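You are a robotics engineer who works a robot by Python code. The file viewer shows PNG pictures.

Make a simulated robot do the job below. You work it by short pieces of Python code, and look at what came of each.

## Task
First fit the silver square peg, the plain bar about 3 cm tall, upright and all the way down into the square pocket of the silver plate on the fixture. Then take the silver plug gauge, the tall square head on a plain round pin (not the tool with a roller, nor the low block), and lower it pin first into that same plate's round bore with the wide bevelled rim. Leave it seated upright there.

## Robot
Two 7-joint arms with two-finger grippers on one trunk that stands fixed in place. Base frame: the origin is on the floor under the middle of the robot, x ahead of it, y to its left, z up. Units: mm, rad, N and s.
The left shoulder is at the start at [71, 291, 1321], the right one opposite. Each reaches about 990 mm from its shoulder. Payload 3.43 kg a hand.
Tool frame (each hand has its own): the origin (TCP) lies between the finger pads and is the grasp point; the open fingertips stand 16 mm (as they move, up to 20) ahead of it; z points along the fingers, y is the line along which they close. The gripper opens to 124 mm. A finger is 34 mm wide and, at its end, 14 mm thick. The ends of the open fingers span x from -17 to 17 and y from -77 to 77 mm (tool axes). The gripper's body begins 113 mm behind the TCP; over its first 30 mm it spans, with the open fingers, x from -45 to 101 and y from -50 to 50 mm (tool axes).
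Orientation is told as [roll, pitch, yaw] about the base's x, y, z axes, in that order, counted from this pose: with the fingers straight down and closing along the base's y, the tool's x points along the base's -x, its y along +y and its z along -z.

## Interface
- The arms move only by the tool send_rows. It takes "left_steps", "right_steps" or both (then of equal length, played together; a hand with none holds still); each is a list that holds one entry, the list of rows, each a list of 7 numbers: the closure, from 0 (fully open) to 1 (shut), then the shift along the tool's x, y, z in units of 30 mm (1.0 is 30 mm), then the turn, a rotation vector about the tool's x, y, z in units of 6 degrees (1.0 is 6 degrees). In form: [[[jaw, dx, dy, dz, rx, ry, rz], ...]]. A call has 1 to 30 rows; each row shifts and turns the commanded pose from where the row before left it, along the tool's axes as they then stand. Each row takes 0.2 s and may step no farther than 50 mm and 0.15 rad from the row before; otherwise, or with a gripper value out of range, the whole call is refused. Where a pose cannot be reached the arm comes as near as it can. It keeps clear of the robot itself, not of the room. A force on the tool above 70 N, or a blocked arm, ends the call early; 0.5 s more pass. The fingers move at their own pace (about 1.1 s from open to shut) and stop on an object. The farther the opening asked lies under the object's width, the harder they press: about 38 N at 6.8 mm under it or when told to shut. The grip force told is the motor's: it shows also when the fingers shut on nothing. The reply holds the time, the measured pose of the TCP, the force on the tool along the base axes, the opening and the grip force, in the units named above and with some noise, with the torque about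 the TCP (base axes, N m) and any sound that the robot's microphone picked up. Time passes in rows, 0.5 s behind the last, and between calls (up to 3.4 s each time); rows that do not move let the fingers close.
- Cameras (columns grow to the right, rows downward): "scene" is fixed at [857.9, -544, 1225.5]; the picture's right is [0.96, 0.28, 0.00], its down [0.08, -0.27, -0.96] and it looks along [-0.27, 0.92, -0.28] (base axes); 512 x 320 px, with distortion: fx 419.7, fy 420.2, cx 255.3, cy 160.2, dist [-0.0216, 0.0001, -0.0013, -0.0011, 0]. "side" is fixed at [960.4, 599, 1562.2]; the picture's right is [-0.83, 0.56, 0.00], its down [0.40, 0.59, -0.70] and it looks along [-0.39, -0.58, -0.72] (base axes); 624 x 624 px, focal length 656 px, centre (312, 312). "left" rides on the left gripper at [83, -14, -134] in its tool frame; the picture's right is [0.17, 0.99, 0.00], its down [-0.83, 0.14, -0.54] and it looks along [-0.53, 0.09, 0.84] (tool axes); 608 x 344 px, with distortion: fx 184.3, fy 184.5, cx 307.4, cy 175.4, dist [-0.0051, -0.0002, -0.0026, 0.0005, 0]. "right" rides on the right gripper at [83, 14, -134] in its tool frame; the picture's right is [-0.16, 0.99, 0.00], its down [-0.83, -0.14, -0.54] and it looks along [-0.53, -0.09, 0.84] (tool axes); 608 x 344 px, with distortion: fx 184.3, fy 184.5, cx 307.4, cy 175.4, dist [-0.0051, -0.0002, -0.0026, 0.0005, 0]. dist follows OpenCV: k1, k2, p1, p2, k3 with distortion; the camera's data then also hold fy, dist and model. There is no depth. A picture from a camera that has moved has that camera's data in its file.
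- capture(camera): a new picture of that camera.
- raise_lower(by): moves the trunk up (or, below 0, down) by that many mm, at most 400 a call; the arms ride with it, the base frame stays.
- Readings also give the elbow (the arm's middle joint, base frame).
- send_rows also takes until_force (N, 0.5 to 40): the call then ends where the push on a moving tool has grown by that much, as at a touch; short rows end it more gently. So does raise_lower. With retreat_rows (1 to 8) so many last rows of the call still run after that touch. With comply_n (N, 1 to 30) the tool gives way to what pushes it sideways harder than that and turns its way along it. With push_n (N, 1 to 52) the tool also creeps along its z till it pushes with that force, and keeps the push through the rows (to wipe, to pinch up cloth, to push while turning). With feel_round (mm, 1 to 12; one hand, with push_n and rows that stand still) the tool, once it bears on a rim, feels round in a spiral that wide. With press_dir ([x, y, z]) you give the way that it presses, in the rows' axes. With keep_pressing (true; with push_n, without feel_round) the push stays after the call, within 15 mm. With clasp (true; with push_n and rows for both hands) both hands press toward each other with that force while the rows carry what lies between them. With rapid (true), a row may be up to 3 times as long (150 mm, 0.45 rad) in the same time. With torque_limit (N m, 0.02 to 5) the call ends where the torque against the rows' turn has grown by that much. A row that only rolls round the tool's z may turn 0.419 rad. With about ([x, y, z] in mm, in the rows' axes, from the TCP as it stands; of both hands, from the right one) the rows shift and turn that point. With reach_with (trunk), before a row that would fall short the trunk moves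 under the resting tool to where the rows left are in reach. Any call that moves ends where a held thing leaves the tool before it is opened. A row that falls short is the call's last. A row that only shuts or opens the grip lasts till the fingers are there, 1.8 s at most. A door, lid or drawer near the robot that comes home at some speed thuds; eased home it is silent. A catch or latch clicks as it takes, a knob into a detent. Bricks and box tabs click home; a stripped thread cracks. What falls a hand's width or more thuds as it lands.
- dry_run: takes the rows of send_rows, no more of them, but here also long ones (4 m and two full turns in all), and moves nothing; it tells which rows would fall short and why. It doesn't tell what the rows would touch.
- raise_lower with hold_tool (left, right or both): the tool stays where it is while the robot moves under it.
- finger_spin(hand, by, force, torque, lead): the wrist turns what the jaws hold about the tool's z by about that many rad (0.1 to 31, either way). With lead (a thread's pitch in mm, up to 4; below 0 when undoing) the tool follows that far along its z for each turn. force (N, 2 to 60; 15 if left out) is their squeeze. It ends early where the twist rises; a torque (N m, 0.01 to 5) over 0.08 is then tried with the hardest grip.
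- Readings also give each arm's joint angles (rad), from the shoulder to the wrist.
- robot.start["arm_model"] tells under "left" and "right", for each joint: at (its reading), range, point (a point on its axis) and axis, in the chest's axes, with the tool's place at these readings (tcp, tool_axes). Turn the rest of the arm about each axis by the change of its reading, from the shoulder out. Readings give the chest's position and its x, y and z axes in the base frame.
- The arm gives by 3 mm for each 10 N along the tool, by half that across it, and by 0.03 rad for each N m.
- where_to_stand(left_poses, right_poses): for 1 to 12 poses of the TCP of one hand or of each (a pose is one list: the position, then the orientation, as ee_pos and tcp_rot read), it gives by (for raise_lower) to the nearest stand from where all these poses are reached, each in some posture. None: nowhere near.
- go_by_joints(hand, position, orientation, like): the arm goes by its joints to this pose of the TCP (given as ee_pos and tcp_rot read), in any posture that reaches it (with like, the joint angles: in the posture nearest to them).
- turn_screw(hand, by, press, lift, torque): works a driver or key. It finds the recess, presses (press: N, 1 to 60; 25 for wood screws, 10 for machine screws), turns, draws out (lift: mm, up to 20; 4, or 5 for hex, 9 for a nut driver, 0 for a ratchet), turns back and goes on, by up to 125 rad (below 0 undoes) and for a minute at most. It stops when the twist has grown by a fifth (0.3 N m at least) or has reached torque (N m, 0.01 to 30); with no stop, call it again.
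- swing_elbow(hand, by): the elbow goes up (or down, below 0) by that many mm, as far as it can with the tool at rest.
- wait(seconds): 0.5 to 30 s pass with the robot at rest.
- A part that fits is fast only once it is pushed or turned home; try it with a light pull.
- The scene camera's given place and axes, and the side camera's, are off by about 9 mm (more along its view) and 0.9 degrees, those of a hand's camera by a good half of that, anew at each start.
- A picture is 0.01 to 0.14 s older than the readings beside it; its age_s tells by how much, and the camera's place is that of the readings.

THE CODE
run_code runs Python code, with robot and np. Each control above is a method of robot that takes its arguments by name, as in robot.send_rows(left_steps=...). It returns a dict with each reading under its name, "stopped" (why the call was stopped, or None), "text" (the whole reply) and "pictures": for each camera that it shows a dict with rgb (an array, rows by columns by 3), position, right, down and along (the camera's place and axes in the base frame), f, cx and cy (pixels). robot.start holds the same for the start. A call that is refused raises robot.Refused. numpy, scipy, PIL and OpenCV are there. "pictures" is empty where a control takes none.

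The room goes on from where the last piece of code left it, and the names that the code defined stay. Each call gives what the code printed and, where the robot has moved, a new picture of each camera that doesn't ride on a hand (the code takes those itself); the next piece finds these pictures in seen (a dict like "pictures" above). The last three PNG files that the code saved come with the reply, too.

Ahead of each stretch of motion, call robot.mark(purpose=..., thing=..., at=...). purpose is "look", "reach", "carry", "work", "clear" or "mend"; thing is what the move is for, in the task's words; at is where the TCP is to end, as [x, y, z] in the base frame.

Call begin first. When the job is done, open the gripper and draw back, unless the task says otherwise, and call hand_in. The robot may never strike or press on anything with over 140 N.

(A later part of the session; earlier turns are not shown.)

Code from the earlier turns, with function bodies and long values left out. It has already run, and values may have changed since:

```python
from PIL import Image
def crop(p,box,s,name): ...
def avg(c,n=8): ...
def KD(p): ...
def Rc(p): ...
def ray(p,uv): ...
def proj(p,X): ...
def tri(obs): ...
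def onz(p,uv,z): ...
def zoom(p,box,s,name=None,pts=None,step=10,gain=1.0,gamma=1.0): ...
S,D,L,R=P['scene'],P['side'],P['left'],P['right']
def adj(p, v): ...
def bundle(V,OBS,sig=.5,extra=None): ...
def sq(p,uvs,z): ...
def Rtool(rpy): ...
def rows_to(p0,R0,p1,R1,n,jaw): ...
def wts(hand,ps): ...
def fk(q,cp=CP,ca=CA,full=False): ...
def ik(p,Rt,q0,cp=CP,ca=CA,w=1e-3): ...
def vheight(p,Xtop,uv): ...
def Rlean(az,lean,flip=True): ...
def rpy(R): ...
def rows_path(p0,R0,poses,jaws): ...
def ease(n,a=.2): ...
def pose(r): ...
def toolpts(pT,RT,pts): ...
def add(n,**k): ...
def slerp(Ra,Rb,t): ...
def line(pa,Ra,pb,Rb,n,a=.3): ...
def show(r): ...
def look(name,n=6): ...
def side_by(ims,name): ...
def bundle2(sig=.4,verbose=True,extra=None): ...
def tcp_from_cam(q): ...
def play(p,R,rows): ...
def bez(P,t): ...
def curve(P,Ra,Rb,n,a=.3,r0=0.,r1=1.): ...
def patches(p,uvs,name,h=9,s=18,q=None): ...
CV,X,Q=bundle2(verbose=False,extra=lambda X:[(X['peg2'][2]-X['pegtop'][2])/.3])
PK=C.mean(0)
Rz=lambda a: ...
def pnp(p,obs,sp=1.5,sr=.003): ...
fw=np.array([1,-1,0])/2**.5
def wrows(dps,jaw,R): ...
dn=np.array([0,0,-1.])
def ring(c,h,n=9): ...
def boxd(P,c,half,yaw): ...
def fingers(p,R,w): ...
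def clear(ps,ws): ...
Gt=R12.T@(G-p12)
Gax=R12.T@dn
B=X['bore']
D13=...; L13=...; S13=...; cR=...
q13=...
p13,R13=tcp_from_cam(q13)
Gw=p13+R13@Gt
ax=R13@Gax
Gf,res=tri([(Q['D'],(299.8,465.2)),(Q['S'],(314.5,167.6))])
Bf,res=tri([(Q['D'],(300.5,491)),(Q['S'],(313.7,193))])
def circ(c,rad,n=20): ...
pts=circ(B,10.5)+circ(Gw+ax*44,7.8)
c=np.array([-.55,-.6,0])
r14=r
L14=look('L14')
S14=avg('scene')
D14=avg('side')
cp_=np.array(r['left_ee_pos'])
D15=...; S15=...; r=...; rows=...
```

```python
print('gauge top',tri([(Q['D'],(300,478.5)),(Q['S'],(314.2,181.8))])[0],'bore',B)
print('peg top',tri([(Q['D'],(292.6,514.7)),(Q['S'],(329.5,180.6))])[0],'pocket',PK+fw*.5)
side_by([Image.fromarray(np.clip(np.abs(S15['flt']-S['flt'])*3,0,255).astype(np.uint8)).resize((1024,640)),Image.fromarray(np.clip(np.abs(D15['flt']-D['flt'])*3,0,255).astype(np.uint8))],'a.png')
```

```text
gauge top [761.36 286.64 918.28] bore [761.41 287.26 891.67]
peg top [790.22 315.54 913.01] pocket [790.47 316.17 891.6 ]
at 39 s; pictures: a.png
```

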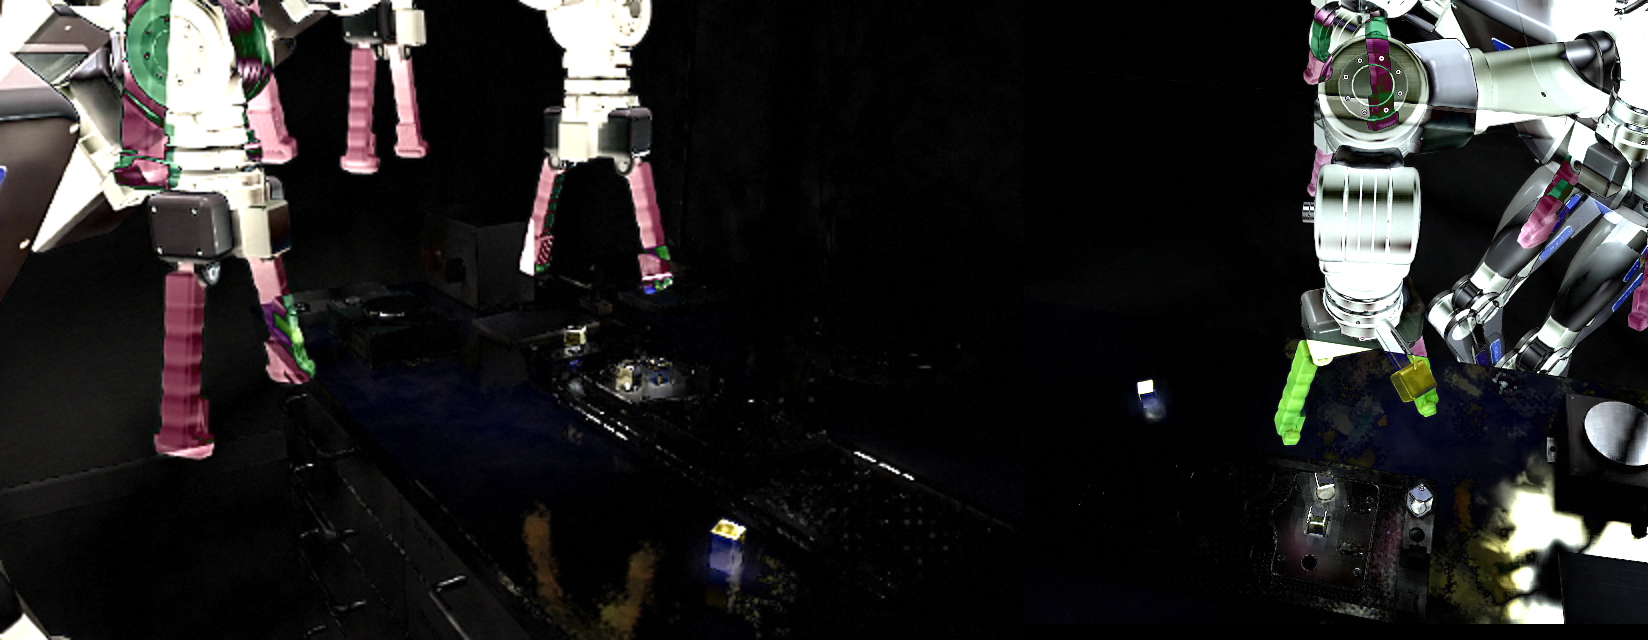

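Request:
hand_in()

```text
Handed in.
```

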